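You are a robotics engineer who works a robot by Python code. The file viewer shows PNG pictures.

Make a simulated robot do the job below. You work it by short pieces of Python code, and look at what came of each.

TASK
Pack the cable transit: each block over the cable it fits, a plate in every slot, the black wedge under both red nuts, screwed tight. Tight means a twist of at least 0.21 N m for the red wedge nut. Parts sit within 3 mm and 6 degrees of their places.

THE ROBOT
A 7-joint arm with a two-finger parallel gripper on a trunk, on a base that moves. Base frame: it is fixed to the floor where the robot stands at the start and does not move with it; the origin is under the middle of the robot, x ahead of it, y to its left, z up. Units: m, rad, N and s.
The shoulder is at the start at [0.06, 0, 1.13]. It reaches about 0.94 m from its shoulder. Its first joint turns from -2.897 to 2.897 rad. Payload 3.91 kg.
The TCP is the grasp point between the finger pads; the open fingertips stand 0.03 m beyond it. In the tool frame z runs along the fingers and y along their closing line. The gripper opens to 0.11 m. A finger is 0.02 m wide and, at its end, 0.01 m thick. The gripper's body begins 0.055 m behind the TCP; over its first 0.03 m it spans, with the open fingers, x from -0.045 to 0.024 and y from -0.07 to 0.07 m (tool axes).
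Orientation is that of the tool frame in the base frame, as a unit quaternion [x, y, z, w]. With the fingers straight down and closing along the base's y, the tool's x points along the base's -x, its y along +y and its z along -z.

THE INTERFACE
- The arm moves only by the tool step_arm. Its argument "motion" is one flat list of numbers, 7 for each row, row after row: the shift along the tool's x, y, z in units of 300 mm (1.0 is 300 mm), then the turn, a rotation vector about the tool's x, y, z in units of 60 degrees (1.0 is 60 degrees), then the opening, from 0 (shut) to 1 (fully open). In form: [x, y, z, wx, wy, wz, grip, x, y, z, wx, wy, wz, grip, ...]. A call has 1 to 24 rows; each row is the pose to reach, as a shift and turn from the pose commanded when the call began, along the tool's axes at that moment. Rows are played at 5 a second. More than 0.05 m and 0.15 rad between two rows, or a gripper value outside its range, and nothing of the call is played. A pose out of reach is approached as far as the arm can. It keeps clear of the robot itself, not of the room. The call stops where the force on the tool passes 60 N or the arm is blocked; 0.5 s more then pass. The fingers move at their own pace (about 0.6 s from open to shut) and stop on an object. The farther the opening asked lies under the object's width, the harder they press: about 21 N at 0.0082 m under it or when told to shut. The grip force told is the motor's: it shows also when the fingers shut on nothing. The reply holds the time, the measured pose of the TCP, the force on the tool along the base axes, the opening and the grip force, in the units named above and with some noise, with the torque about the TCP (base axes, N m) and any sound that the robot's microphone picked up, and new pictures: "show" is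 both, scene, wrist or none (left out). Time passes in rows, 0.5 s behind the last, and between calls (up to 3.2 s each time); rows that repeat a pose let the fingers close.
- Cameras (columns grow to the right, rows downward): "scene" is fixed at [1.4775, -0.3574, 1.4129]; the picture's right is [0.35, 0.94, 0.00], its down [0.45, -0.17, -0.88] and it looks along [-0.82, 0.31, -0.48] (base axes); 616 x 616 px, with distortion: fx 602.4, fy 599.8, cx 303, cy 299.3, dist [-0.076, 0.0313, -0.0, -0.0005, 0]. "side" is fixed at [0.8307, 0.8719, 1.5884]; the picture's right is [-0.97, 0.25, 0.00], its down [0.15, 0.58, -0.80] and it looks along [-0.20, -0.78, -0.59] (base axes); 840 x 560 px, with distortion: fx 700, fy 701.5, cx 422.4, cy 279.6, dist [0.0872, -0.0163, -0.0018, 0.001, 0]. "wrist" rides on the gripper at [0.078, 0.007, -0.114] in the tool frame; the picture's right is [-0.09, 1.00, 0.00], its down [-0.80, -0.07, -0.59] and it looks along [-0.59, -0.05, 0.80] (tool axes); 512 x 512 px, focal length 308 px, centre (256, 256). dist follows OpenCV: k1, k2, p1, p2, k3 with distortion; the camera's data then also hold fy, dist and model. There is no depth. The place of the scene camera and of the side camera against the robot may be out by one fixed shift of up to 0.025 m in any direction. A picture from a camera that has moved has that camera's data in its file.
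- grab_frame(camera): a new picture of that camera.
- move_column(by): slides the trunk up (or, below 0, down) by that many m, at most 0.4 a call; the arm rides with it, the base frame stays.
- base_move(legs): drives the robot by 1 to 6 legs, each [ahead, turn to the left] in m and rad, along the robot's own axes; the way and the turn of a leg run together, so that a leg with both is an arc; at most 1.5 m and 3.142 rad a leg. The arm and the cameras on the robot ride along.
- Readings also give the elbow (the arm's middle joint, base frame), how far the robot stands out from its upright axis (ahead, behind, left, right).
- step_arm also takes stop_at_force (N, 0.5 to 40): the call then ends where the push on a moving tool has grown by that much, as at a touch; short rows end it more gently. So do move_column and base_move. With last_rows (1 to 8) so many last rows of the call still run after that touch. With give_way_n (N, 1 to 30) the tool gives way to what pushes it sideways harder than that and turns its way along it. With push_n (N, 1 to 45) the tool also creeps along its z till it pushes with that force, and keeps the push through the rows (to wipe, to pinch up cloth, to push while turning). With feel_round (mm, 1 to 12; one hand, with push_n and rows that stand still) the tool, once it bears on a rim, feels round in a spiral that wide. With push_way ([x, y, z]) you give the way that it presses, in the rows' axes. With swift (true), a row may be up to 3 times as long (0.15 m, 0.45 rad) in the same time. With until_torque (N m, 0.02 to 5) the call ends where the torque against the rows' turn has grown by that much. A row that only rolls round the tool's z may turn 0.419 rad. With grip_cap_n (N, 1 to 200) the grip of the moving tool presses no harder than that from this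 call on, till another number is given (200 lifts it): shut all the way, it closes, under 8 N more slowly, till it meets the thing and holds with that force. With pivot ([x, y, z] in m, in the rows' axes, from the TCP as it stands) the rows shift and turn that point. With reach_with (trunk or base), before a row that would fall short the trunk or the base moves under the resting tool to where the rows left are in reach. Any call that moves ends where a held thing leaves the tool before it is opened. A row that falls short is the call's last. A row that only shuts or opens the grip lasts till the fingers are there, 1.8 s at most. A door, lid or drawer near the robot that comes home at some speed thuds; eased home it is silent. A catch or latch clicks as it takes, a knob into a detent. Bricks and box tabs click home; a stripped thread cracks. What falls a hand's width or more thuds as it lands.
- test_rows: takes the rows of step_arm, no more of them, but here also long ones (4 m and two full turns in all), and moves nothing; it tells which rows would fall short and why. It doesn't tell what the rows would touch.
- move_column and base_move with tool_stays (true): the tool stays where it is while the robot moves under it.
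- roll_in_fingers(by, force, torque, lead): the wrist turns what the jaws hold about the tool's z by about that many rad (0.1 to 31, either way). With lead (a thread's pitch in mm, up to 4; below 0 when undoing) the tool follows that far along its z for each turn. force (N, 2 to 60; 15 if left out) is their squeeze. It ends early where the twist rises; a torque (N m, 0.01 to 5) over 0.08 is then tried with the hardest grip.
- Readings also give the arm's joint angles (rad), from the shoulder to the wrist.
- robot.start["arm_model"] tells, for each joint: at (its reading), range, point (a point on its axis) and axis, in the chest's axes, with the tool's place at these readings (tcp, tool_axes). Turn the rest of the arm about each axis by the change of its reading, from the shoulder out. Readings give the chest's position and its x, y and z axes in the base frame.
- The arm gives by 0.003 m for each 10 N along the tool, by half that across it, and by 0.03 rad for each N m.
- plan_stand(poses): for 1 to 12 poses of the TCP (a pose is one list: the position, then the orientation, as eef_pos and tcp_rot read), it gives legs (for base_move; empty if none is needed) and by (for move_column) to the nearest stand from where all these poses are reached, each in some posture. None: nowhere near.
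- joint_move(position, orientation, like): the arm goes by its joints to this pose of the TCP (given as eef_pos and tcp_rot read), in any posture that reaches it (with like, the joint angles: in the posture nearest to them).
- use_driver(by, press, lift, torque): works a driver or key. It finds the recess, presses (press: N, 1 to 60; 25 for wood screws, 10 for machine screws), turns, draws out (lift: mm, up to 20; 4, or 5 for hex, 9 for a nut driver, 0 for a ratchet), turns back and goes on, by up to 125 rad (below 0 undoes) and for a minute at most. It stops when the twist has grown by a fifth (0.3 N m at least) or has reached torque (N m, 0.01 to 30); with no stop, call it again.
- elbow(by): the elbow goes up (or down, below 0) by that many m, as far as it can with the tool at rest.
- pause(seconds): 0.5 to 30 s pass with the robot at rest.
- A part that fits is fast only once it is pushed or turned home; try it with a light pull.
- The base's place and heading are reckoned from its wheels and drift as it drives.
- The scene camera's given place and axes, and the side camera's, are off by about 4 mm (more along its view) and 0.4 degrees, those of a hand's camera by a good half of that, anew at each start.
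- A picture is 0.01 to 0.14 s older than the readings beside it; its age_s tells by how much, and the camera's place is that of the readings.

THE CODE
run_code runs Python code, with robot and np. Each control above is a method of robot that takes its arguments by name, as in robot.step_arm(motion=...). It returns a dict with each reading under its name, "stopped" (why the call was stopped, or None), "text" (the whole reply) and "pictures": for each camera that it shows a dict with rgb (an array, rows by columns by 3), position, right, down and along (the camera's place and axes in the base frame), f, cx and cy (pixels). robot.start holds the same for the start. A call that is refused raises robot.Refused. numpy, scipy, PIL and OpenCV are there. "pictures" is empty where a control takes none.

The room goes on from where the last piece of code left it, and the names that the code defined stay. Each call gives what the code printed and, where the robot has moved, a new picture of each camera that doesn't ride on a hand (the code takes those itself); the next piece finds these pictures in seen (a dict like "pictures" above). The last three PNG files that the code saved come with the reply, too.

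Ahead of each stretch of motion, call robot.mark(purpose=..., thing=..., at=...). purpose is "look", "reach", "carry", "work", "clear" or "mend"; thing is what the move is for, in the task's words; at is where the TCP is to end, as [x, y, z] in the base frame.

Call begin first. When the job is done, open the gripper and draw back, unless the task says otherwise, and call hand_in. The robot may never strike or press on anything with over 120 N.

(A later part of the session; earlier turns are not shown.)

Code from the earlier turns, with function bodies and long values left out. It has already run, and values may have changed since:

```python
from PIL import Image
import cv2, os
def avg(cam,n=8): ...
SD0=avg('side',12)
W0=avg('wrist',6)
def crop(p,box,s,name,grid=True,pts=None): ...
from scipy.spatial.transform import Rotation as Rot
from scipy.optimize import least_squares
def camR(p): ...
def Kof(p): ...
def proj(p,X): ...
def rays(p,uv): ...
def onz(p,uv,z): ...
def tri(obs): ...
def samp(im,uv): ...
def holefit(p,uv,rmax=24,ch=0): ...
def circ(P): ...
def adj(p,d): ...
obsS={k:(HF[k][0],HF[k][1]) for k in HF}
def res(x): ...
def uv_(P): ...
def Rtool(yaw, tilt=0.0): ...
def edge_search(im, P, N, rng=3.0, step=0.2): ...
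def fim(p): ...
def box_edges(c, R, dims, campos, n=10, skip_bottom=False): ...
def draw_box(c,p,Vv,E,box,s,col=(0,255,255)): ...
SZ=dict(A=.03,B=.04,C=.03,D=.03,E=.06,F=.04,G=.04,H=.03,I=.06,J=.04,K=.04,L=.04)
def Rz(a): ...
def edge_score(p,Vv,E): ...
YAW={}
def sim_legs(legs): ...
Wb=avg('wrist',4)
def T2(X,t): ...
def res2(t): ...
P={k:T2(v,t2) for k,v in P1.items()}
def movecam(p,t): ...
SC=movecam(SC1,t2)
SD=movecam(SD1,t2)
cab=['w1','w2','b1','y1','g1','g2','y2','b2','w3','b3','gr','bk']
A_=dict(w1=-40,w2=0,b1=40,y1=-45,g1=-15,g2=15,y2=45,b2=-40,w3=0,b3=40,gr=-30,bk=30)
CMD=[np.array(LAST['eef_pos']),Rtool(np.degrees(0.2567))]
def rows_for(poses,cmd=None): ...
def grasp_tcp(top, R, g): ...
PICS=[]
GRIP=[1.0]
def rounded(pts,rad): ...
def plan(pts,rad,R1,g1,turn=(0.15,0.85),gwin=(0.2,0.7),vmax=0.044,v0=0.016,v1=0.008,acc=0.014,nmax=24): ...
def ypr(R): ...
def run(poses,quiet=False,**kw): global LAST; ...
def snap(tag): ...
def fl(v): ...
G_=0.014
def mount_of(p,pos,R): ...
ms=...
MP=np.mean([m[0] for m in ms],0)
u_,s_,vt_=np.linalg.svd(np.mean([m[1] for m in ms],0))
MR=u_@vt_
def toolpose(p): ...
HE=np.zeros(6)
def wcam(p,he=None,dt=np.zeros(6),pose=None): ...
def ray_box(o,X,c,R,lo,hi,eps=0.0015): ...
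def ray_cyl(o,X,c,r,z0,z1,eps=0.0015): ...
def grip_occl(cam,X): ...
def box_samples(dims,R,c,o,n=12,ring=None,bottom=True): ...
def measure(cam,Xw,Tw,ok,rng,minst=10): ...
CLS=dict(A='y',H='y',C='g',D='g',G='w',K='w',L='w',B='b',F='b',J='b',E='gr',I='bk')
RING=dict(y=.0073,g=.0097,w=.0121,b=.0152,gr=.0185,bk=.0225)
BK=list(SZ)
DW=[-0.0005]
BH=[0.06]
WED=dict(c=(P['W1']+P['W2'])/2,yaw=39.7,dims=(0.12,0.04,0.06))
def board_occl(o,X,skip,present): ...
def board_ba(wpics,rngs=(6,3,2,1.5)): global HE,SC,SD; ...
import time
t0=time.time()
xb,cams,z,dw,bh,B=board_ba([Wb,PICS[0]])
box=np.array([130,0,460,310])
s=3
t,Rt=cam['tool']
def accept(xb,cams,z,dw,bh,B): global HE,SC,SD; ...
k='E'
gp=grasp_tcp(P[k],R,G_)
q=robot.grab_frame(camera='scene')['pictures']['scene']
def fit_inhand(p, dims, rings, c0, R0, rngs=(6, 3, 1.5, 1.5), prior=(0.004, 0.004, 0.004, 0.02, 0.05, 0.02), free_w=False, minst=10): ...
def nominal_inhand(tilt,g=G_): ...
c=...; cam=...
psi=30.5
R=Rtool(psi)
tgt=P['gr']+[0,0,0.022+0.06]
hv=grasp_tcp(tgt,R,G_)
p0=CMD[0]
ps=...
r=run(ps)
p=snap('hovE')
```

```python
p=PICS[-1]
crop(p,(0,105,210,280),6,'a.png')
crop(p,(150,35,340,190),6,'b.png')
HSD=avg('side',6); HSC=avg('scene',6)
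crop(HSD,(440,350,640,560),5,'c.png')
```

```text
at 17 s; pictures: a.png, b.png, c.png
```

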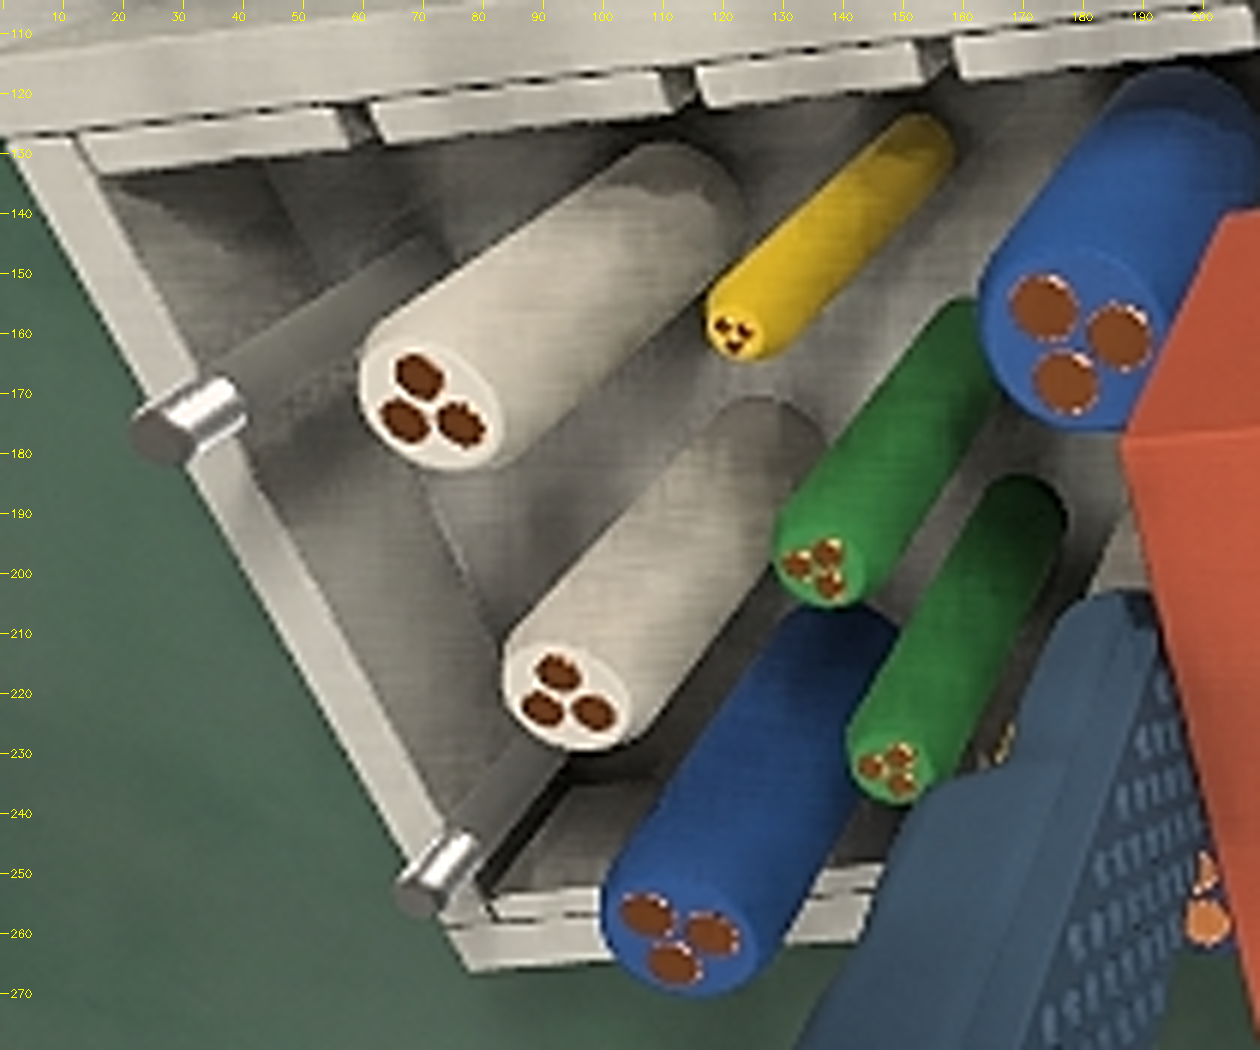

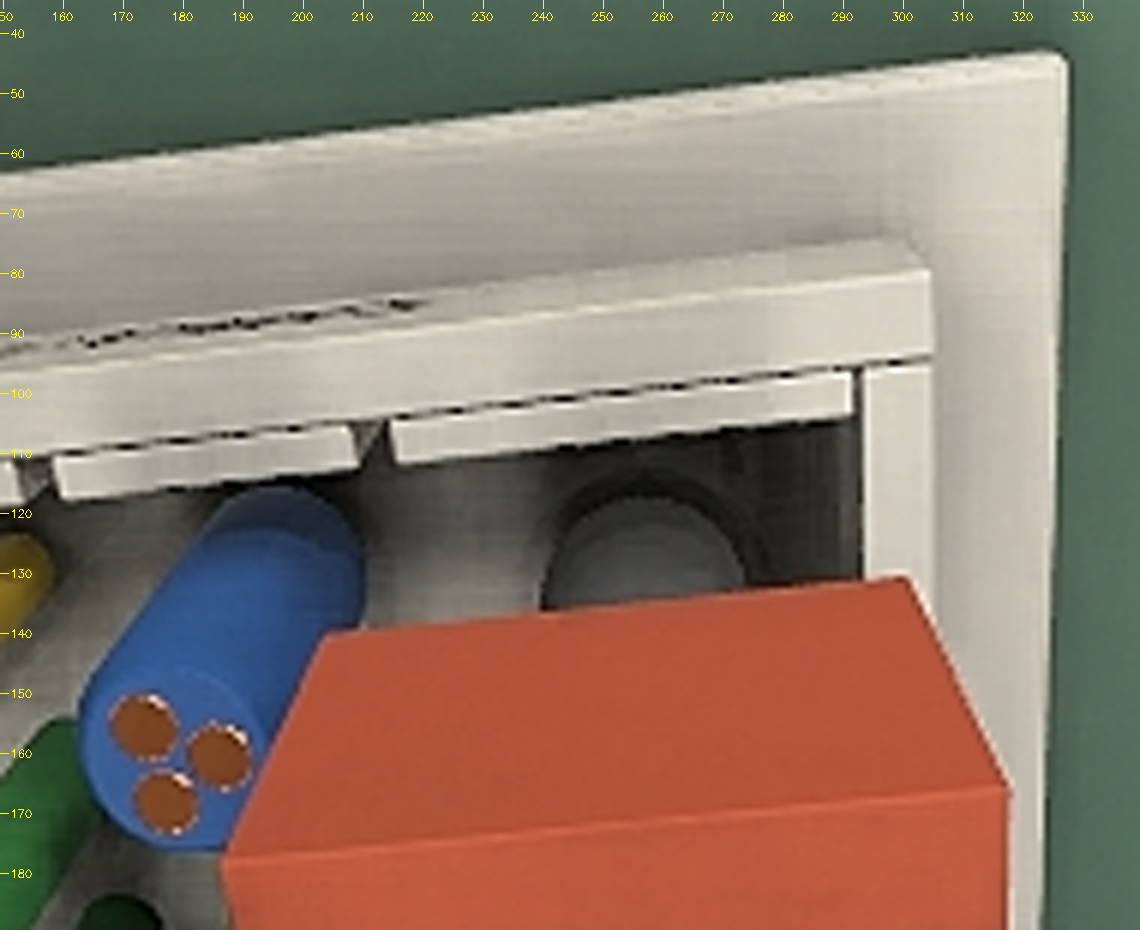

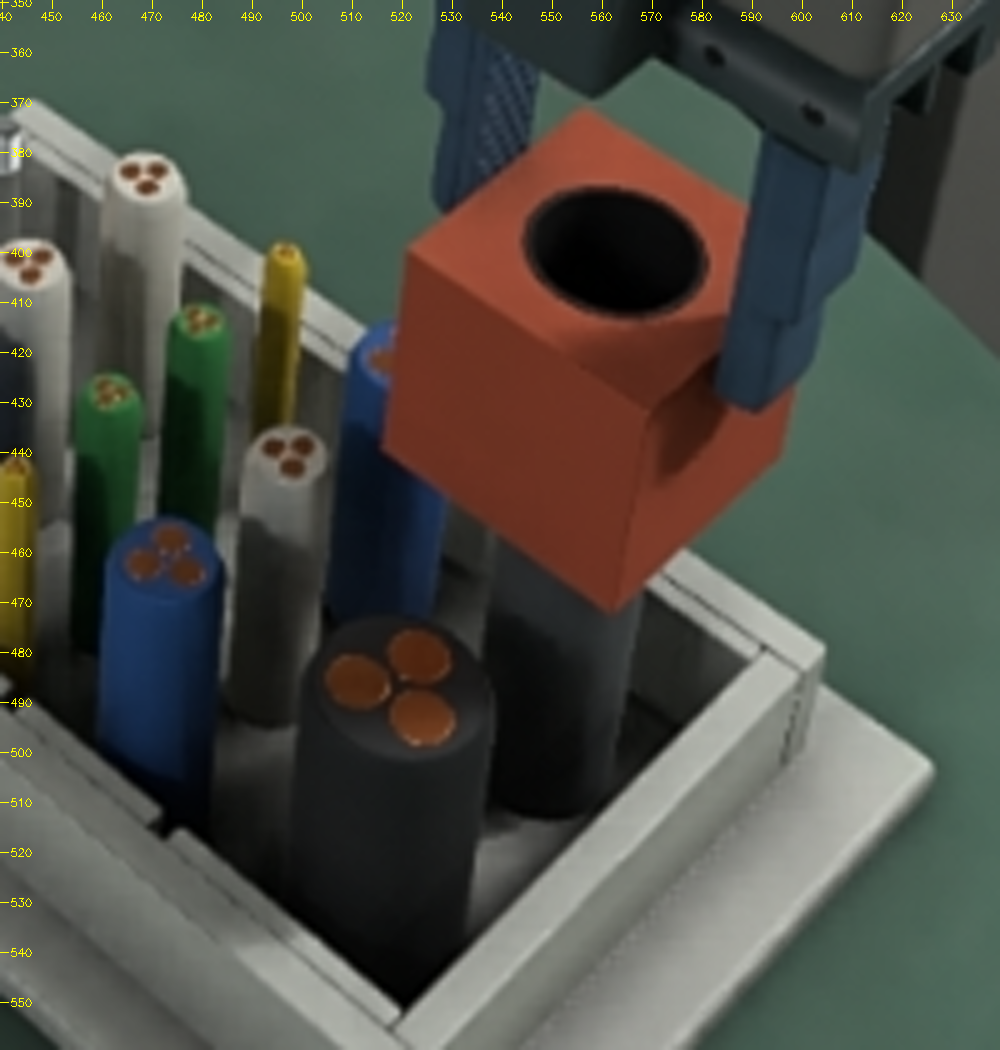

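```python
CC=dict(w1='w',w2='w',b1='b',y1='y',g1='g',g2='g',y2='y',b2='b',w3='w',b3='b',gr='gr',bk='bk')
ROW=dict(w1=0,w2=0,b1=0,y1=1,g1=1,g2=1,y2=1,b2=2,w3=2,b3=2,gr=3,bk=3)
SH=dict(gap=4.4,r_y=4.5,r_g=7,r_w=9.5,r_b=12.5,r_gr=15.5,r_bk=19.5,rho_w=4.0,rho_b=5.5,rho_gr=7,rho_bk=9,rho_g=2.6,rc_w=2.7,rc_b=3.9,rc_gr=5,rc_bk=6.3,rc_g=1.8,
 Ao=75.5,Ai=60.5,B0o=-70.5,B0i=-62.5,B1i=164,B1o=172,zw=-46.7,zf=-85,sw=4.4,Ab=95.5,Bb0=-90.5,Bb1=192,sa=36,sb=-43,sr=4,sz=-10.4,asc=1.0)
FP=np.r_[P['w2'],30.5]   # frame pose: origin, yaw(deg)
def rowb(S): g=S['gap']; return [0,35+g,70+2*g,120+3*g]
def slotb(S): g=S['gap']; return [-20-g/2,20+g/2,50+1.5*g,90+2.5*g]
def cabxy(k,S=None): S=S or SH; return np.array([A_[k]*S['asc'],rowb(S)[ROW[k]]])/1000
def F2W(X,fp=None): fp=FP if fp is None else fp; return np.asarray(X)@Rz(fp[3]).T+fp[:3]
def W2F(X,fp=None): fp=FP if fp is None else fp; return (np.asarray(X)-fp[:3])@Rz(fp[3])
# core angles from the side picture
for k in cab:
    if CC[k] in('y',): continue
    c=CC[k]; im=SD0['f32']; cu=(im[...,0]-im[...,2])/(im.sum(2)+30) if c!='g' else (im[...,0]-im[...,1])/(im.sum(2)+30)
    best=[]
    for ph in np.arange(0,120,3):
        t=np.radians(ph+np.arange(3)*120); X=P[k]+np.c_[np.cos(t),np.sin(t),0*t]@Rz(30.5).T*SH['rho_'+c]/1000; best.append(samp(cu,proj(SD,X)).sum())
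    SH['ph_'+k]=float(np.arange(0,120,3)[np.argmax(best)])
def frame_samples(S,o):
    # o: camera place in frame axes (m). returns X,T,group
    X=[];T=[];Gp=[]
    def line(p,q,n,g):
        p=np.array(p,float)/1000;q=np.array(q,float)/1000; s=np.linspace(0,1,n)[:,None]; X.append(p*(1-s)+q*s); T.append(np.repeat([(q-p)/np.linalg.norm(q-p)],n,0)); Gp.extend([g]*n)
    tt=np.linspace(0,2*np.pi,10,endpoint=False); ct,st=np.cos(tt),np.sin(tt)
    for k in cab:
        c=CC[k]; xy=cabxy(k,S); r=S['r_'+c]/1000
        if c not in('y','g'):
            for j in range(3):
                a=np.radians(S['ph_'+k]+120*j); cc=xy+S['rho_'+c]/1000*np.array([np.cos(a),np.sin(a)]); rc=S['rc_'+c]/1000
                X.append(np.c_[cc[0]+rc*ct,cc[1]+rc*st,0*tt]); T.append(np.c_[-st,ct,0*tt]); Gp.extend(['core']*10)
        d=o[:2]-xy; D=np.linalg.norm(d); a0=np.arctan2(d[1],d[0]); da=np.arccos(min(r/D,1))
        for sg in(1,-1):
            q=(xy+r*np.array([np.cos(a0+sg*da),np.sin(a0+sg*da)]))*1000; line([*q,-8],[*q,-72],11,'sil')
    zw=S['zw']; sl=slotb(S); Ao,Ai=S['Ao'],S['Ai']
    for sg in(1,-1):
        line([sg*Ao,S['B0o']+3,zw],[sg*Ao,S['B1o']-3,zw],30,'wout' if sg*o[0]<Ao/1000 else 'wout_in')
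        bs=[S['B0i']]+sl+[S['B1i']]
        for i in range(5): line([sg*Ai,bs[i]+5,zw],[sg*Ai,bs[i+1]-5,zw],6,'win' if sg*o[0]>Ai/1000 else 'win_in')
        for b in sl:
            for s2 in(1,-1): line([sg*(Ai+1.5),b+s2*S['sw']/2,zw],[sg*(Ai+3.5),b+s2*S['sw']/2,zw],2,'slot')
        line([sg*S['Ab'],S['Bb0']+6,S['zf']-(7 if sg*o[0]>S['Ab']/1000 else 1)],[sg*S['Ab'],S['Bb1']-6,S['zf']-(7 if sg*o[0]>S['Ab']/1000 else 1)],24,'base')
        xy=np.array([sg*S['sa'],S['sb']])/1000; d=o[:2]-xy; a0=np.arctan2(d[1],d[0])
        for s2 in(1,-1):
            q=(xy+S['sr']/1000*np.array([np.cos(a0+s2*np.pi/2),np.sin(a0+s2*np.pi/2)]))*1000; line([*q,S['sz']-2],[*q,S['sz']-30],6,'stud')
    for nm in('B0o','B0i','B1i','B1o'): line([-58,S[nm],zw],[58,S[nm],zw],16,'wend')
    for nm,sg in(('Bb0',-1),('Bb1',1)):
        zz=S['zf']-(7 if sg*o[1]>sg*S[nm]/1000 else 1); line([-88,S[nm],zz],[88,S[nm],zz],16,'base')
    return np.concatenate(X),np.concatenate(T),np.array(Gp)
PLACED={}   # cable -> block
EXTRA=[]    # further boxes in frame axes: (c,R,lo,hi)
def frame_occl(o,X,S=None,placed=None,skip=None):
    S=S or SH; m=np.zeros(len(X),bool); I=np.eye(3); z0=np.zeros(3)
    for k in cab:
        xy=cabxy(k,S); r=S['r_'+CC[k]]/1000; own=np.linalg.norm(X[:,:2]-xy,axis=1)<r+0.0003
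        m|=ray_cyl(o,X,xy,r+0.0015,-0.085,0.001)&~own
    for sg in(1,-1):
        xy=np.array([sg*S['sa'],S['sb']])/1000; own=np.linalg.norm(X[:,:2]-xy,axis=1)<0.006; m|=ray_cyl(o,X,xy,0.0055,-0.085,S['sz']/1000+.001)&~own
    zw=S['zw']; ontop=np.abs(X[:,2]*1000-zw)<0.01
    for lo,hi in(([-S['Ao'],S['B0o']],[-S['Ai'],S['B1o']]),([S['Ai'],S['B0o']],[S['Ao'],S['B1o']]),([-S['Ao'],S['B0o']],[S['Ao'],S['B0i']]),([-S['Ao'],S['B1i']],[S['Ao'],S['B1o']])):
        m|=ray_box(o,X,z0,I,np.r_[np.array(lo)-1,-86]/1000,np.r_[np.array(hi)+1,zw+1]/1000)&~ontop
    for k,bk_ in (PLACED if placed is None else placed).items():
        if k==skip: continue
        w=SZ[bk_]/2+0.0012; m|=ray_box(o,X,np.r_[cabxy(k,S),0],I,np.array([-w,-w,-.085]),np.array([w,w,-0.0235]),eps=0.0)
    for c,R,lo,hi in EXTRA: m|=ray_box(o,X,c,R,lo,hi,eps=0.0)
    return m
def held_occl(cam,Xw):
    m=grip_occl(cam,Xw)
    if 'held' in cam:
        c,R,dims=cam['held']; t,Rt=cam['tool']; d=np.array(dims); m|=ray_box(cam['position'],Xw,t+Rt@c,Rt@R,np.array([-d[0]/2-.002,-d[1]/2-.002,-d[2]-.002]),np.array([d[0]/2+.002,d[1]/2+.002,.002]))
    return m
def rob(e): return np.sign(e)*np.sqrt(2*np.log1p(e*e/2))*0.6
def frame_ba(views,free,rngs=(4,2.5,1.5,1.2),show=None):
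    # views: list of cams; each gets a free 6-dof change (the first is held by a prior on its pose)
    global SH
    names=list(free); n=len(views); S0=dict(SH); x=np.r_[np.zeros(6*n),[SH[k] for k in names]]
    def un(x):
        S=dict(S0); S.update(zip(names,x[6*n:])); return [adj(v,x[6*i:6*i+6]) for i,v in enumerate(views)],S
    for rng in rngs:
        cams,S=un(x); obs=[]
        for cam,v in zip(cams,views):
            o=W2F(cam['position']); X,T,Gp=frame_samples(S,o); Xw=F2W(X); ok=~frame_occl(o,X,S,cam.get('placed',{}))&~held_occl(cam,Xw)
            if 'tool' not in cam: ok&=(Gp!='slot')&((Gp!='core')|(cam['f']>650))
            idx,q,N=measure(cam,Xw,T@Rz(FP[3]).T,ok,rng if 'tool' in cam else min(rng,1.5),14); obs.append((idx,q,N,Gp[idx],o))
        def f(x,raw=False):
            cams,S=un(x); r=[]
            for cam,(idx,q,N,Gp,o) in zip(cams,obs):
                X=frame_samples(S,o)[0][idx]; e=((proj(cam,F2W(X))-q)*N).sum(1); r.append(e if raw else rob(e/0.35)*np.where(Gp=='base',0.4,1))
            if raw: return r
            for i in range(n): r+=[x[6*i:6*i+3]/0.004,x[6*i+3:6*i+6]/0.005]
            r.append([(x[6*n+j]-S0[k])/(20 if k.startswith('ph') else (0.01 if k=='asc' else 2)) for j,k in enumerate(names)])
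            return np.concatenate(r)
        x=least_squares(f,x,x_scale='jac',max_nfev=8).x
    cams,S=un(x)
    for e,ob in zip(f(x,True),obs): print(len(e),{g:round(float(1.48*np.median(np.abs(e[ob[3]==g]))),2) for g in np.unique(ob[3]).tolist()})
    print((x[:6*n]*1000).reshape(-1,6)); print({k:round(float(S[k]),2) for k in names})
    return cams,S,obs
def show_fit(cam,S,ob,box,s,name):
    box=np.array(box); c=cv2.resize(cam['rgb'][box[1]:box[3],box[0]:box[2]],None,fx=s,fy=s,interpolation=cv2.INTER_CUBIC).copy()
    X=frame_samples(S,ob[4])[0][ob[0]]
    for a,b in zip(proj(cam,F2W(X)),ob[1]):
        cv2.circle(c,tuple(((a-box[:2]+.5)*s).astype(int)),1,(0,255,255) if np.linalg.norm(a-b)<1.0 else (255,0,255),-1)
    Image.fromarray(c).save(name)
def coarse(cam,pts):
    s=least_squares(lambda d:np.r_[np.concatenate([proj(adj(cam,d),F2W(np.r_[cabxy(k),0]))[0]-uv for k,uv in pts.items()]),d[:3]/0.004,d[3:]/0.003],np.zeros(6)); print(s.x*1000); return adj(cam,s.x)
p=PICS[-1]; DW[0]=-0.0008
c,Rb,_=fit_inhand(p,(0.0592,0.0592,0.06),[((0,0),RING['gr'])],*nominal_inhand(0)); p['held']=(c,Rb,(0.0592,0.0592,0.06))
v0=coarse(wcam(p),{'w1':(70.8,172.5),'w2':(93.7,220.7),'b1':(112.6,260.8),'y1':(122,160.3),'g1':(136,199),'g2':(148.3,232.7),'b2':(179,161.6)})
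free=[k for k in SH if k not in('asc','zf','rho_g','rc_g','sz','ph_g1','ph_g2')]
t0=time.time(); cams,S,obs=frame_ba([v0,SD,SC],free); print(time.time()-t0)
show_fit(cams[0],S,obs[0],(0,30,340,290),4,'a.png'); show_fit(cams[1],S,obs[1],(330,360,630,560),4,'b.png')
```

```text
inhand top [-1.76  1.18 17.18] drot deg [ 0.44 -0.35 -0.11] ring 0.997 n 180 med 0.24 [(0, 0.18), (1, 0.16), (2, 0.17), (3, 0.35)]
[ 1.8229  0.2038  1.6926  0.0767 -0.3882 -0.2402]
379 {'base': 0.21, 'core': 0.3, 'sil': 0.2, 'slot': 0.11, 'stud': 0.53, 'wend': 0.13, 'win': 0.14, 'win_in': 0.29, 'wout': 0.16, 'wout_in': 0.08}
627 {'base': 0.33, 'core': 0.3, 'sil': 0.27, 'stud': 0.3, 'wend': 0.11, 'win': 0.1, 'win_in': 0.11, 'wout': 0.05, 'wout_in': 0.34}
297 {'base': 0.6, 'sil': 0.3, 'stud': 0.44, 'wend': 0.13, 'win': 0.13, 'win_in': 0.15, 'wout': 0.08, 'wout_in': 0.2}
[[ 0.3518  0.8099  0.0453 -1.7436  1.4998 -2.6424]
 [ 0.4801  0.9487  2.5389  0.2122 -1.6232 -1.9175]
 [-0.3019 -1.3975 -0.0108 -1.6788  1.7965 -2.0574]]
{'gap': 4.42, 'r_y': 4.97, 'r_g': 7.41, 'r_w': 9.95, 'r_b': 12.99, 'r_gr': 16.1, 'r_bk': 19.74, 'rho_w': 3.79, 'rho_b': 5.27, 'rho_gr': 6.85, 'rho_bk': 8.57, 'rc_w': 2.5, 'rc_b': 3.31, 'rc_gr': 4.33, 'rc_bk': 6.57, 'Ao': 75.84, 'Ai': 60.48, 'B0o': -70.35, 'B0i': -60.82, 'B1i': 163.7, 'B1o': 173.26, 'zw': -46.67, 'sw': 4.9, 'Ab': 94.44, 'Bb0': -89.68, 'Bb1': 193.66, 'sa': 36.1, 'sb': -42.39, 'sr': 3.8, 'ph_w1': 50.12, 'ph_w2': 49.38, 'ph_b1': 91.99, 'ph_b2': 92.76, 'ph_w3': 49.85, 'ph_b3': 92.34, 'ph_gr': 14.18, 'ph_bk': 69.87}
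29.750405073165894
at 17 s; pictures: a.png, b.png
```

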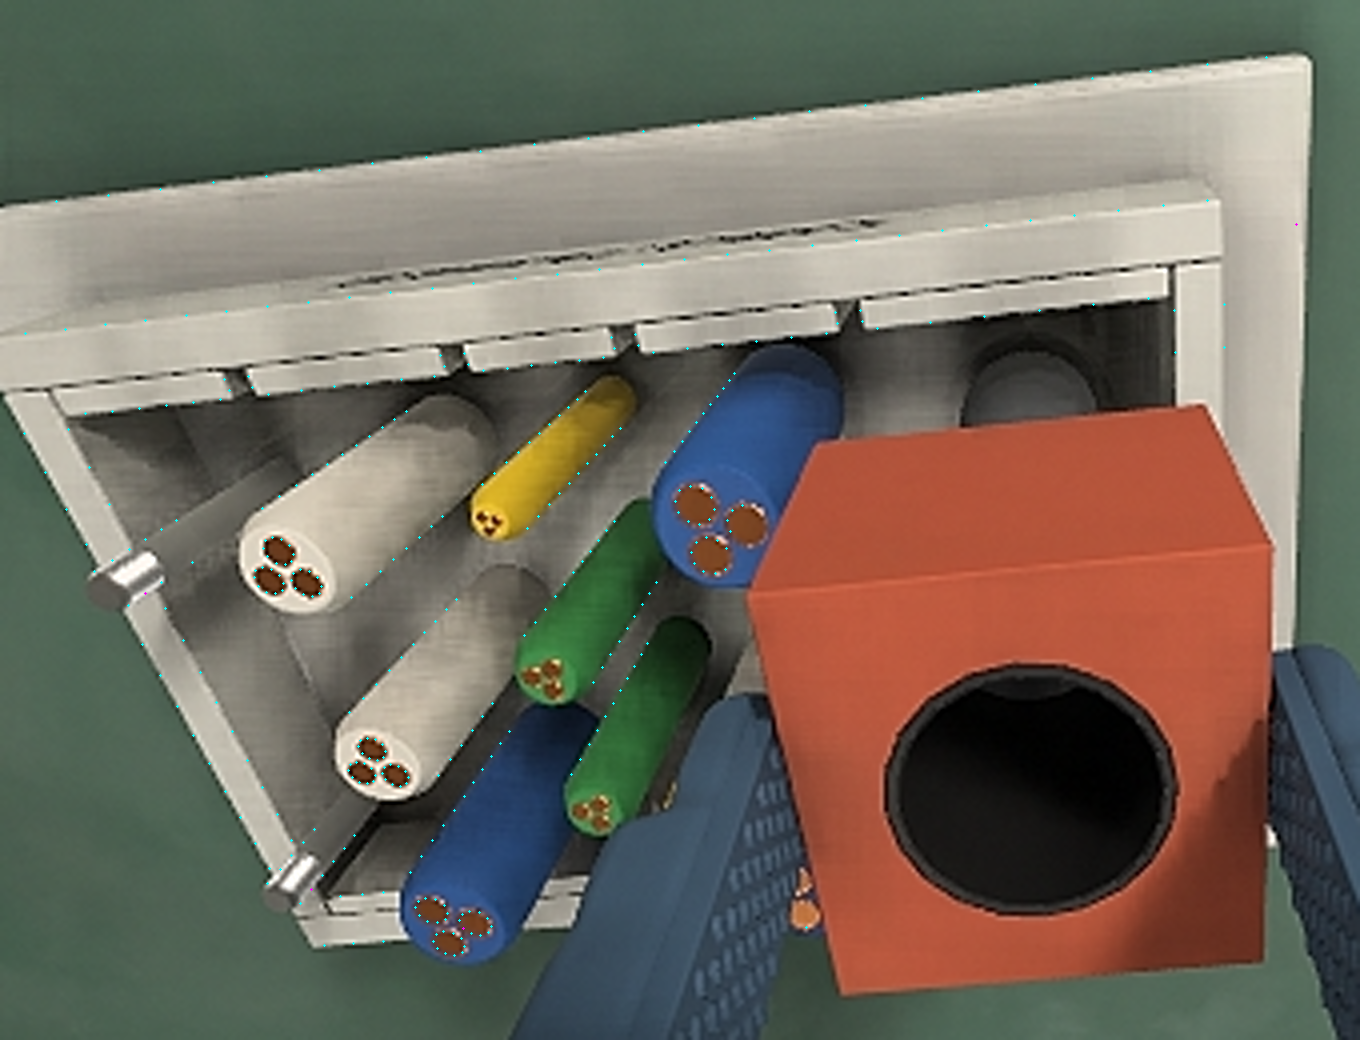

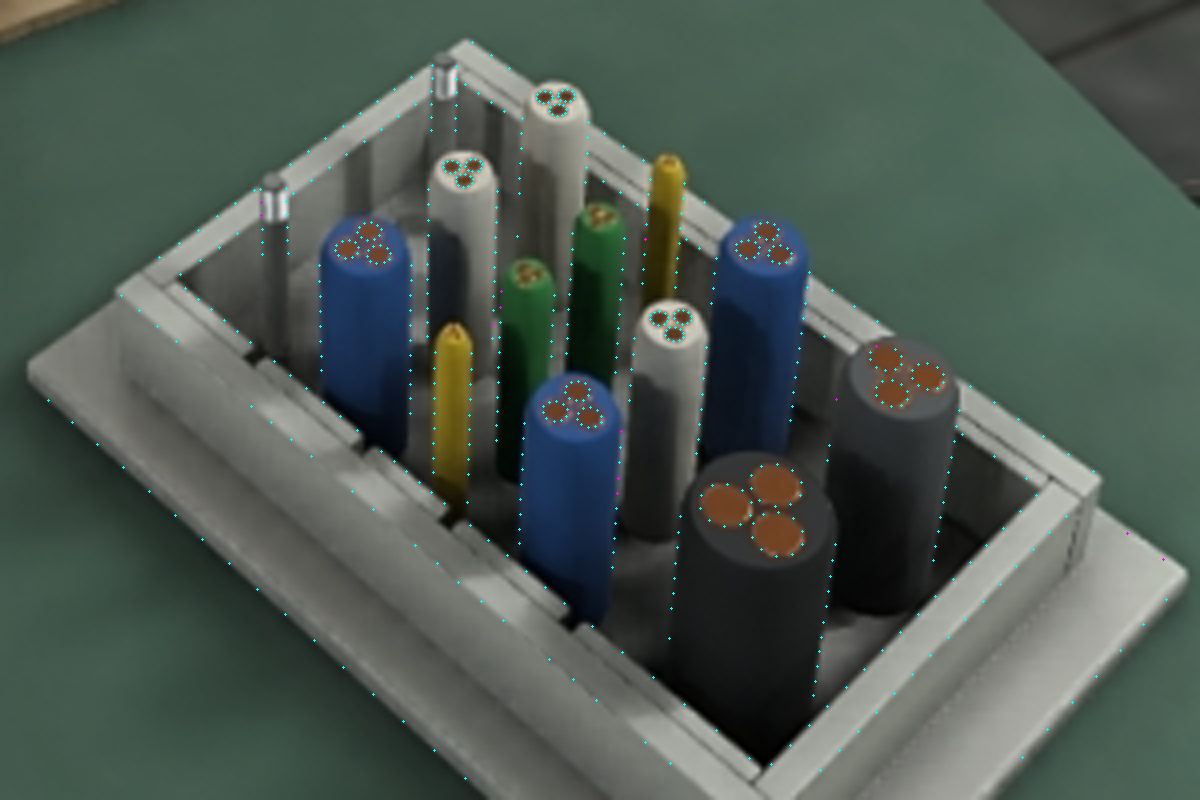

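```python
SH.update(S); SDF,SCF=cams[1],cams[2]; WE=cams[0]
def withimg(cam,p):
    q=dict(cam); q['rgb']=p['rgb']; q.pop('f32',None)
    if 'f32' in p: q['f32']=p['f32']
    return q
def hand_occl(o,Xw,tool,gap):
    t,Rt=tool; g=gap/2; m=np.zeros(len(Xw),bool)
    for s in(1,-1): m|=ray_box(o,Xw,t,Rt,np.array([-.0125,min(s*(g+.0006),s*(g+.018)),-.06]),np.array([.0125,max(s*(g+.0006),s*(g+.018)),.0325]),eps=0.001)
    m|=ray_box(o,Xw,t,Rt,np.array([-.047,-.072,-.2]),np.array([.026,.072,-.054])) if np.linalg.norm(o-t)>0.3 else False
    return m
def fit_box(cams,dims,rings,c0,R0,tool=None,gap=0,rngs=(3,1.5,1.2),free_dims=False,skip=None,prior=(.003,.003,.003,.015,.015,.03),verbose=True,minst=10,wts=None):
    # c0,R0: world pose guess (top centre)
    x=np.zeros(9); dims=np.array(dims)
    def pts(X,W,x):
        Xs=np.where((W==3)[:,None],X,X*np.array([1+x[6]/dims[0],1+x[7]/dims[1],1+x[8]/dims[2]]))
        return Xs@(Rot.from_rotvec(x[3:6]).as_matrix()@R0).T+c0+x[:3]
    for rng in rngs:
        c=c0+x[:3]; R=Rot.from_rotvec(x[3:6]).as_matrix()@R0; obs=[]
        for cam in cams:
            o=np.asarray(cam['position']); wr='tool' in cam
            X,T,W=box_samples(dims,R,c,o,ring=[(a,b-(0 if wr else 0.0005)) for a,b in rings],n=16 if wr else 10); Xw=pts(X,W,x)
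            ok=~frame_occl(W2F(o),W2F(Xw),skip=skip)
            if tool is not None: ok&=~hand_occl(o,Xw,tool,gap)
            if wr: q0=proj(cam,Xw); ok&=q0[:,1]<312-(q0[:,0]-40)*29/430-4
            idx,q,N=measure(cam,Xw,T@R.T,ok,rng if wr else min(rng,1.8),minst); obs.append((X[idx],W[idx],q,N))
        def f(x,raw=False):
            r=[]
            for i,(cam,(X,W,q,N)) in enumerate(zip(cams,obs)):
                e=((proj(cam,pts(X,W,x))-q)*N).sum(1) if len(X) else np.zeros(0); r.append(e if raw else rob(e/0.3)*(wts[i] if wts else 1))
            if raw: return r
            return np.concatenate(r+[x[:6]/np.array(prior),x[6:9]/(0.002 if free_dims else 1e-5)])
        x=least_squares(f,x,x_scale='jac').x
    c=c0+x[:3]; R=Rot.from_rotvec(x[3:6]).as_matrix()@R0
    if verbose:
        Rf=Rz(FP[3]).T@R
        print('  top',(W2F(c)*1000).round(2),'bot',(W2F(c-dims[2]*R[:,2])*1000).round(2),'rot',np.degrees(Rot.from_matrix(Rf).as_rotvec()).round(2),[(len(e),round(float(1.48*np.median(np.abs(e))),2)) for e in f(x,True) if len(e)],((dims+x[6:9])*1000).round(2) if free_dims else '')
    return c,R,obs
def tool_from_cam(cam):
    Rt=camR(cam).T@(MR@Rot.from_rotvec(HE[3:6]).as_matrix().T); return np.asarray(cam['position'])-Rt@(MP+HE[:3]),Rt
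tool=tool_from_cam(WE); WE['tool']=tool
print('tool in frame',W2F(tool[0])*1000,np.degrees((Rot.from_matrix(tool[1])*CMD[1].inv()).as_rotvec()),'tool-cmd',(tool[0]-CMD[0])*1000,'target',cabxy('gr')*1000)
c,Rb,dims=PICS[-1]['held']; c0=tool[0]+tool[1]@c; R0=tool[1]@Rb
sd,sc=withimg(SDF,HSD),withimg(SCF,HSC); rg=[((0,0),RING['gr'])]
for cs,fd in(([WE],False),([sd],False),([sd,sc],False),([sd,sc],True),([WE,sd,sc],False),([WE,sd,sc],True)):
    out=fit_box(cs,dims,rg,c0,R0,tool,0.0591,free_dims=fd)
```

```text
tool in frame [-30.4868 131.3841  97.1889] [ 0.0587 -0.0944 -0.3147] tool-cmd [ 0.8789 -1.062   0.078 ] target [-30.     133.2618]
  top [-28.69 132.56  79.99] bot [-28.2  132.09  20.  ] rot [-0.45 -0.47 -0.21] [(180, 0.22)] 
  top [-30.52 131.74  79.93] bot [-30.04 131.53  19.94] rot [-0.2  -0.46  0.31] [(105, 0.16)] 
  top [-29.5  132.34  81.09] bot [-29.09 132.08  21.09] rot [-0.25 -0.39  0.37] [(106, 0.18), (118, 0.24)] 
  top [-29.32 132.24  80.88] bot [-28.62 132.14  20.89] rot [-0.1  -0.66  0.31] [(105, 0.16), (117, 0.2)] [58.46 59.03 59.61]
  top [-29.19 132.51  81.  ] bot [-28.59 132.33  21.  ] rot [-0.17 -0.57  0.04] [(180, 0.61), (106, 0.49), (118, 0.33)] 
  top [-29.31 132.56  81.02] bot [-28.78 132.22  21.02] rot [-0.33 -0.51 -0.15] [(180, 0.17), (105, 0.23), (117, 0.18)] [58.83 58.65 59.8 ]
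at 17 s; pictures: none, as the robot has not moved
```

```python
t,Rt=tool
for zz in(0.03,0.01,0.005,0.0): print(zz,proj(SDF,t+Rt@[-0.01,0.0295+0.010,zz]),proj(SDF,t+Rt@[-0.01,0.0295+0.014,zz]))
def corrected(c,R,tool,tgt_xy,ztop,yaw=0.0,gain_rot=1.0):
    # commanded pose that brings the held part's top centre to (tgt_xy,ztop) in frame axes, upright
    dR=Rot.from_rotvec(gain_rot*Rot.from_matrix(Rz(FP[3]+yaw)@R.T).as_rotvec()); goal=F2W(np.r_[tgt_xy,ztop])
    newt=goal+dR.apply(tool[0]-c); return CMD[0]+(newt-tool[0]), dR*CMD[1]
c,R,_=out
pa,Ra=corrected(c,R,tool,cabxy('gr'),0.072,gain_rot=0.85); pb,_=corrected(c,R,tool,cabxy('gr'),-0.005,gain_rot=0.85)
print((pa-CMD[0])*1000,pb)
ps=[(pa,Ra,0.0)]+[(pa+(pb-pa)*s,Ra,0.0) for s in np.linspace(0,1,9)[1:]]
r=run(ps,stop_at_force=7)
p=snap('inE'); crop(p,(0,0,512,320),2,'a.png')
q=robot.grab_frame(camera='side')['pictures']['side']; crop(q,(440,370,640,560),5,'b.png')
```

```text
0.03 [[587.8798 435.6245]] [[591.3751 437.9493]]
0.01 [[590.688  421.4636]] [[594.2529 423.7748]]
0.005 [[591.4072 417.8485]] [[594.9898 420.156 ]]
0.0 [[592.1333 414.2025]] [[595.734  416.5061]]
[-0.7974  0.2461 -9.0181] [0.5614 0.4319 0.9867]
t 21.2 n 9 stop None pos [0.561  0.4319 0.9857] err mm [-0.4 -0.  -1. ] rot err deg [-0.28  0.   -0.25] F [0.0, -0.7, -2.7] M [-0.03, 0.01, -0.04] gap 0.0591 21.0
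    ["joints allow a turn about the tool's z of: [2.967, -4.189]"]
at 21 s; pictures: scene, side, a.png, b.png
```

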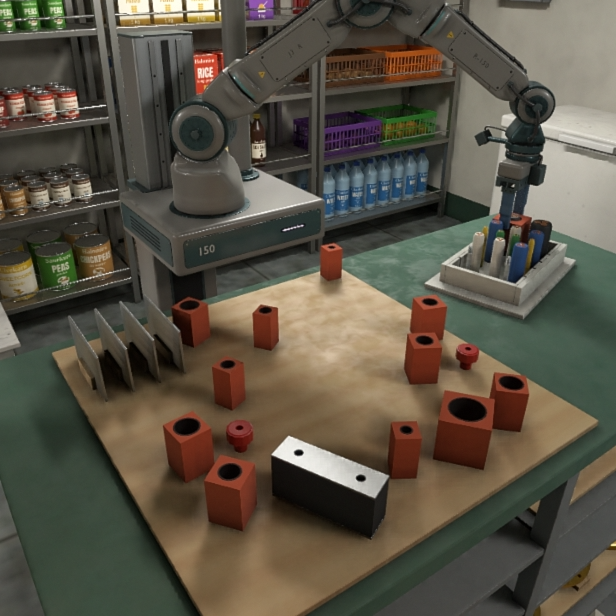

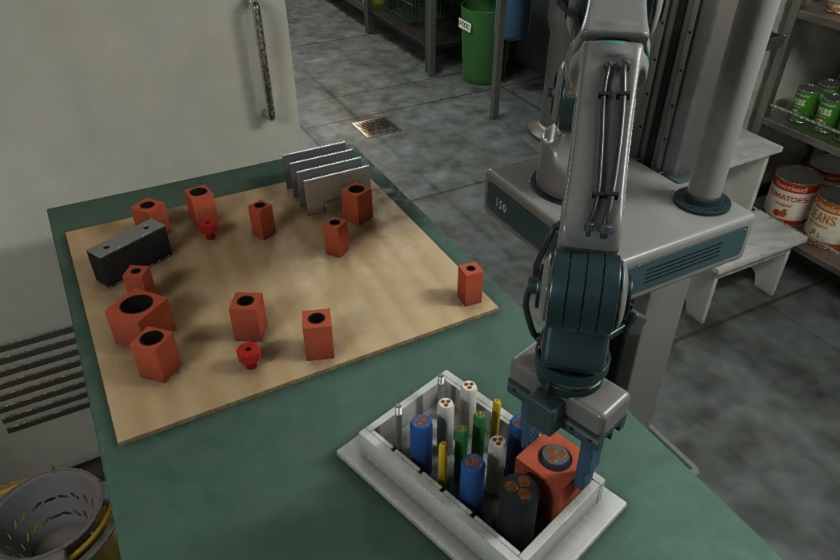

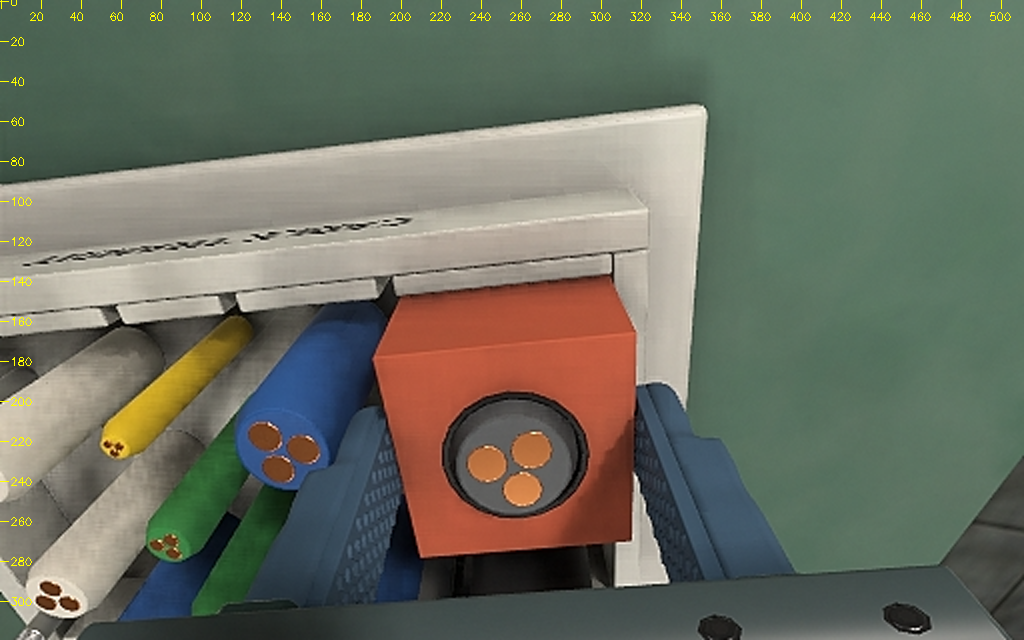

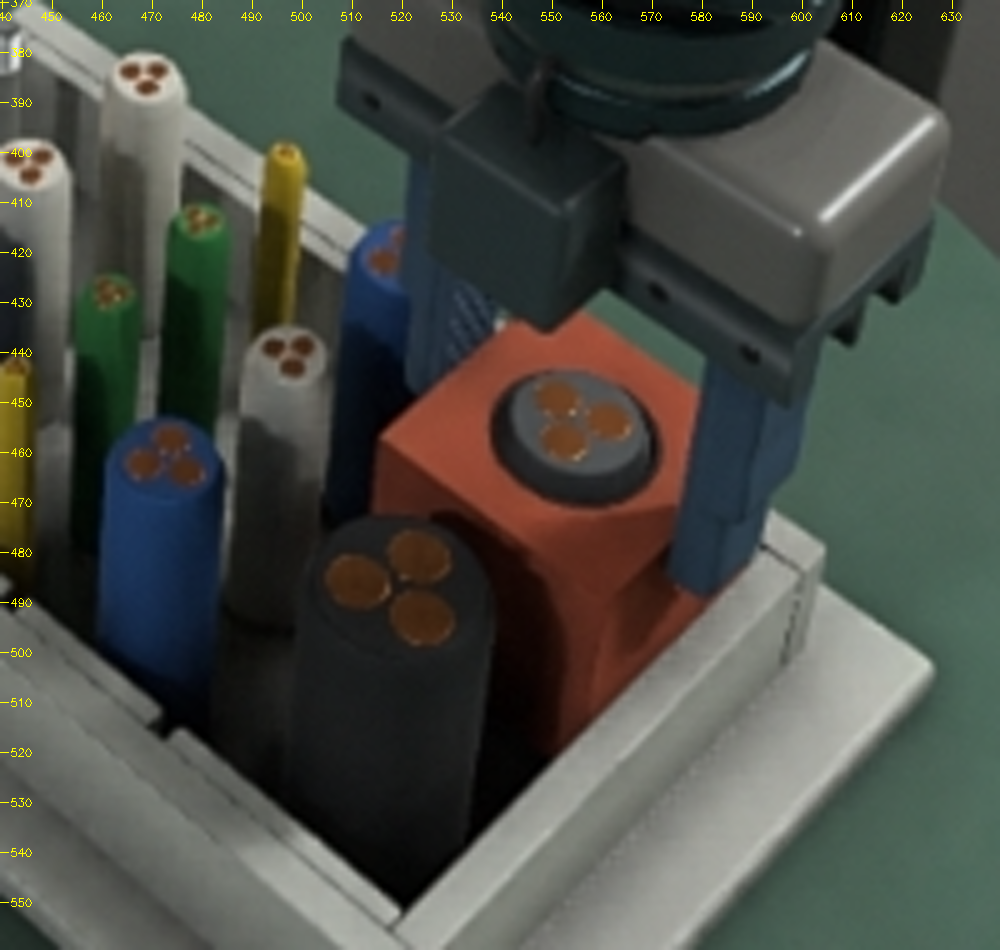

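```python
def locate(p,guess=None,rngs=(4,2,1.3,1.2),verbose=True):
    # wrist camera against the frame
    v=guess if guess is not None else wcam(p,dt=DT); x=np.zeros(6); t=np.asarray(v['tool'][0])
    for rng in rngs:
        cam=adj(v,x); cam['tool']=tool_from_cam(cam); o=W2F(cam['position']); X,T,Gp=frame_samples(SH,o); Xw=F2W(X)
        ok=~frame_occl(o,X)&~held_occl(cam,Xw); idx,q,N=measure(cam,Xw,T@Rz(FP[3]).T,ok,rng,14); Xw=Xw[idx]; G=Gp[idx]
        w=np.where((G=='base')|(G=='stud')|(G=='win_in'),0.4,1)
        def f(x): return np.r_[rob(((proj(adj(v,x),Xw)-q)*N).sum(1)/0.35)*w,x[:3]/0.002,x[3:]/0.003]
        s=least_squares(f,x,x_scale='jac'); x=s.x
    cam=adj(v,x); cam['tool']=tool_from_cam(cam); e=((proj(cam,Xw)-q)*N).sum(1); cam['ob']=(idx,q,N,G,o)
    cam['dcmd']=np.r_[cam['tool'][0]-p['cmd'][0],(Rot.from_matrix(cam['tool'][1])*p['cmd'][1].inv()).as_rotvec()]
    if verbose: print('  loc n',len(e),'med',round(1.48*np.median(np.abs(e)),2),'inl',round(np.mean(np.abs(e)<0.7),2),'d',(x*1000).round(1),'tool-cmd',(cam['dcmd']*1000).round(1),'tool-meas',((cam['tool'][0]-p['meas'][0])*1000).round(1))
    return cam
t_,R_=toolpose(PICS[2]); DT=np.r_[tool[0]-t_,Rot.from_matrix(tool[1]@R_.T).as_rotvec()]; print(DT*1000)
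p=PICS[-1]; DW[0]=-0.0011; dims=(0.0589,0.0589,0.06)
c,Rb,_=fit_inhand(p,dims,rg,*nominal_inhand(0)); p['held']=(c,Rb,dims)
cam=locate(p); tl=cam['tool']
o=fit_box([cam],dims,rg,tl[0]+tl[1]@c,tl[1]@Rb,tl,0.0591,skip='gr')
show_fit(cam,SH,cam['ob'],(0,30,380,310),3,'a.png')
robot.mark(purpose='clear',thing='large block on the grey cable',at=fl(CMD[0]+[0,0,0.06]))
r=run([(CMD[0],CMD[1],0.0625/0.11)])
p=snap('relE'); crop(p,(0,0,512,320),2,'b.png')
q=robot.grab_frame(camera='side')['pictures']['side']; crop(q,(440,370,640,560),5,'c.png')
```

```text
[ 2.1412  0.6132  1.6029 -1.6676  1.1113 -2.8823]
inhand top [-0.43  1.27 14.79] drot deg [-0.12  0.97 -0.35] ring 0.986 n 177 med 0.55 [(0, 0.45), (1, 1.17), (2, 0.25), (3, 0.27)]
  loc n 234 med 0.35 inl 0.88 d [-0.8  0.2 -0.6  1.  -0.4 -1. ] tool-cmd [ 1.1 -0.4 -0.3 -6.7  1.7 -8.3] tool-meas [ 1.5 -0.4  0.7]
  top [-29.42 133.62  -5.67] bot [-29.59 133.19 -65.67] rot [-0.41  0.16 -0.29] [(129, 0.19)] 
t 22.4 n 1 stop None pos [0.5618 0.432  0.9871] err mm [0.4 0.1 0.4] rot err deg [-0.28  0.   -0.25] F [1.0, -0.2, 0.1] M [-0.01, -0.01, -0.03] gap 0.062 0.0
    ['mean force: [-0.41, -0.93, -1.22]', "joints allow a turn about the tool's z of: [2.967, -4.189]"]
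at 22 s; pictures: scene, side, a.png, b.png, c.png
```

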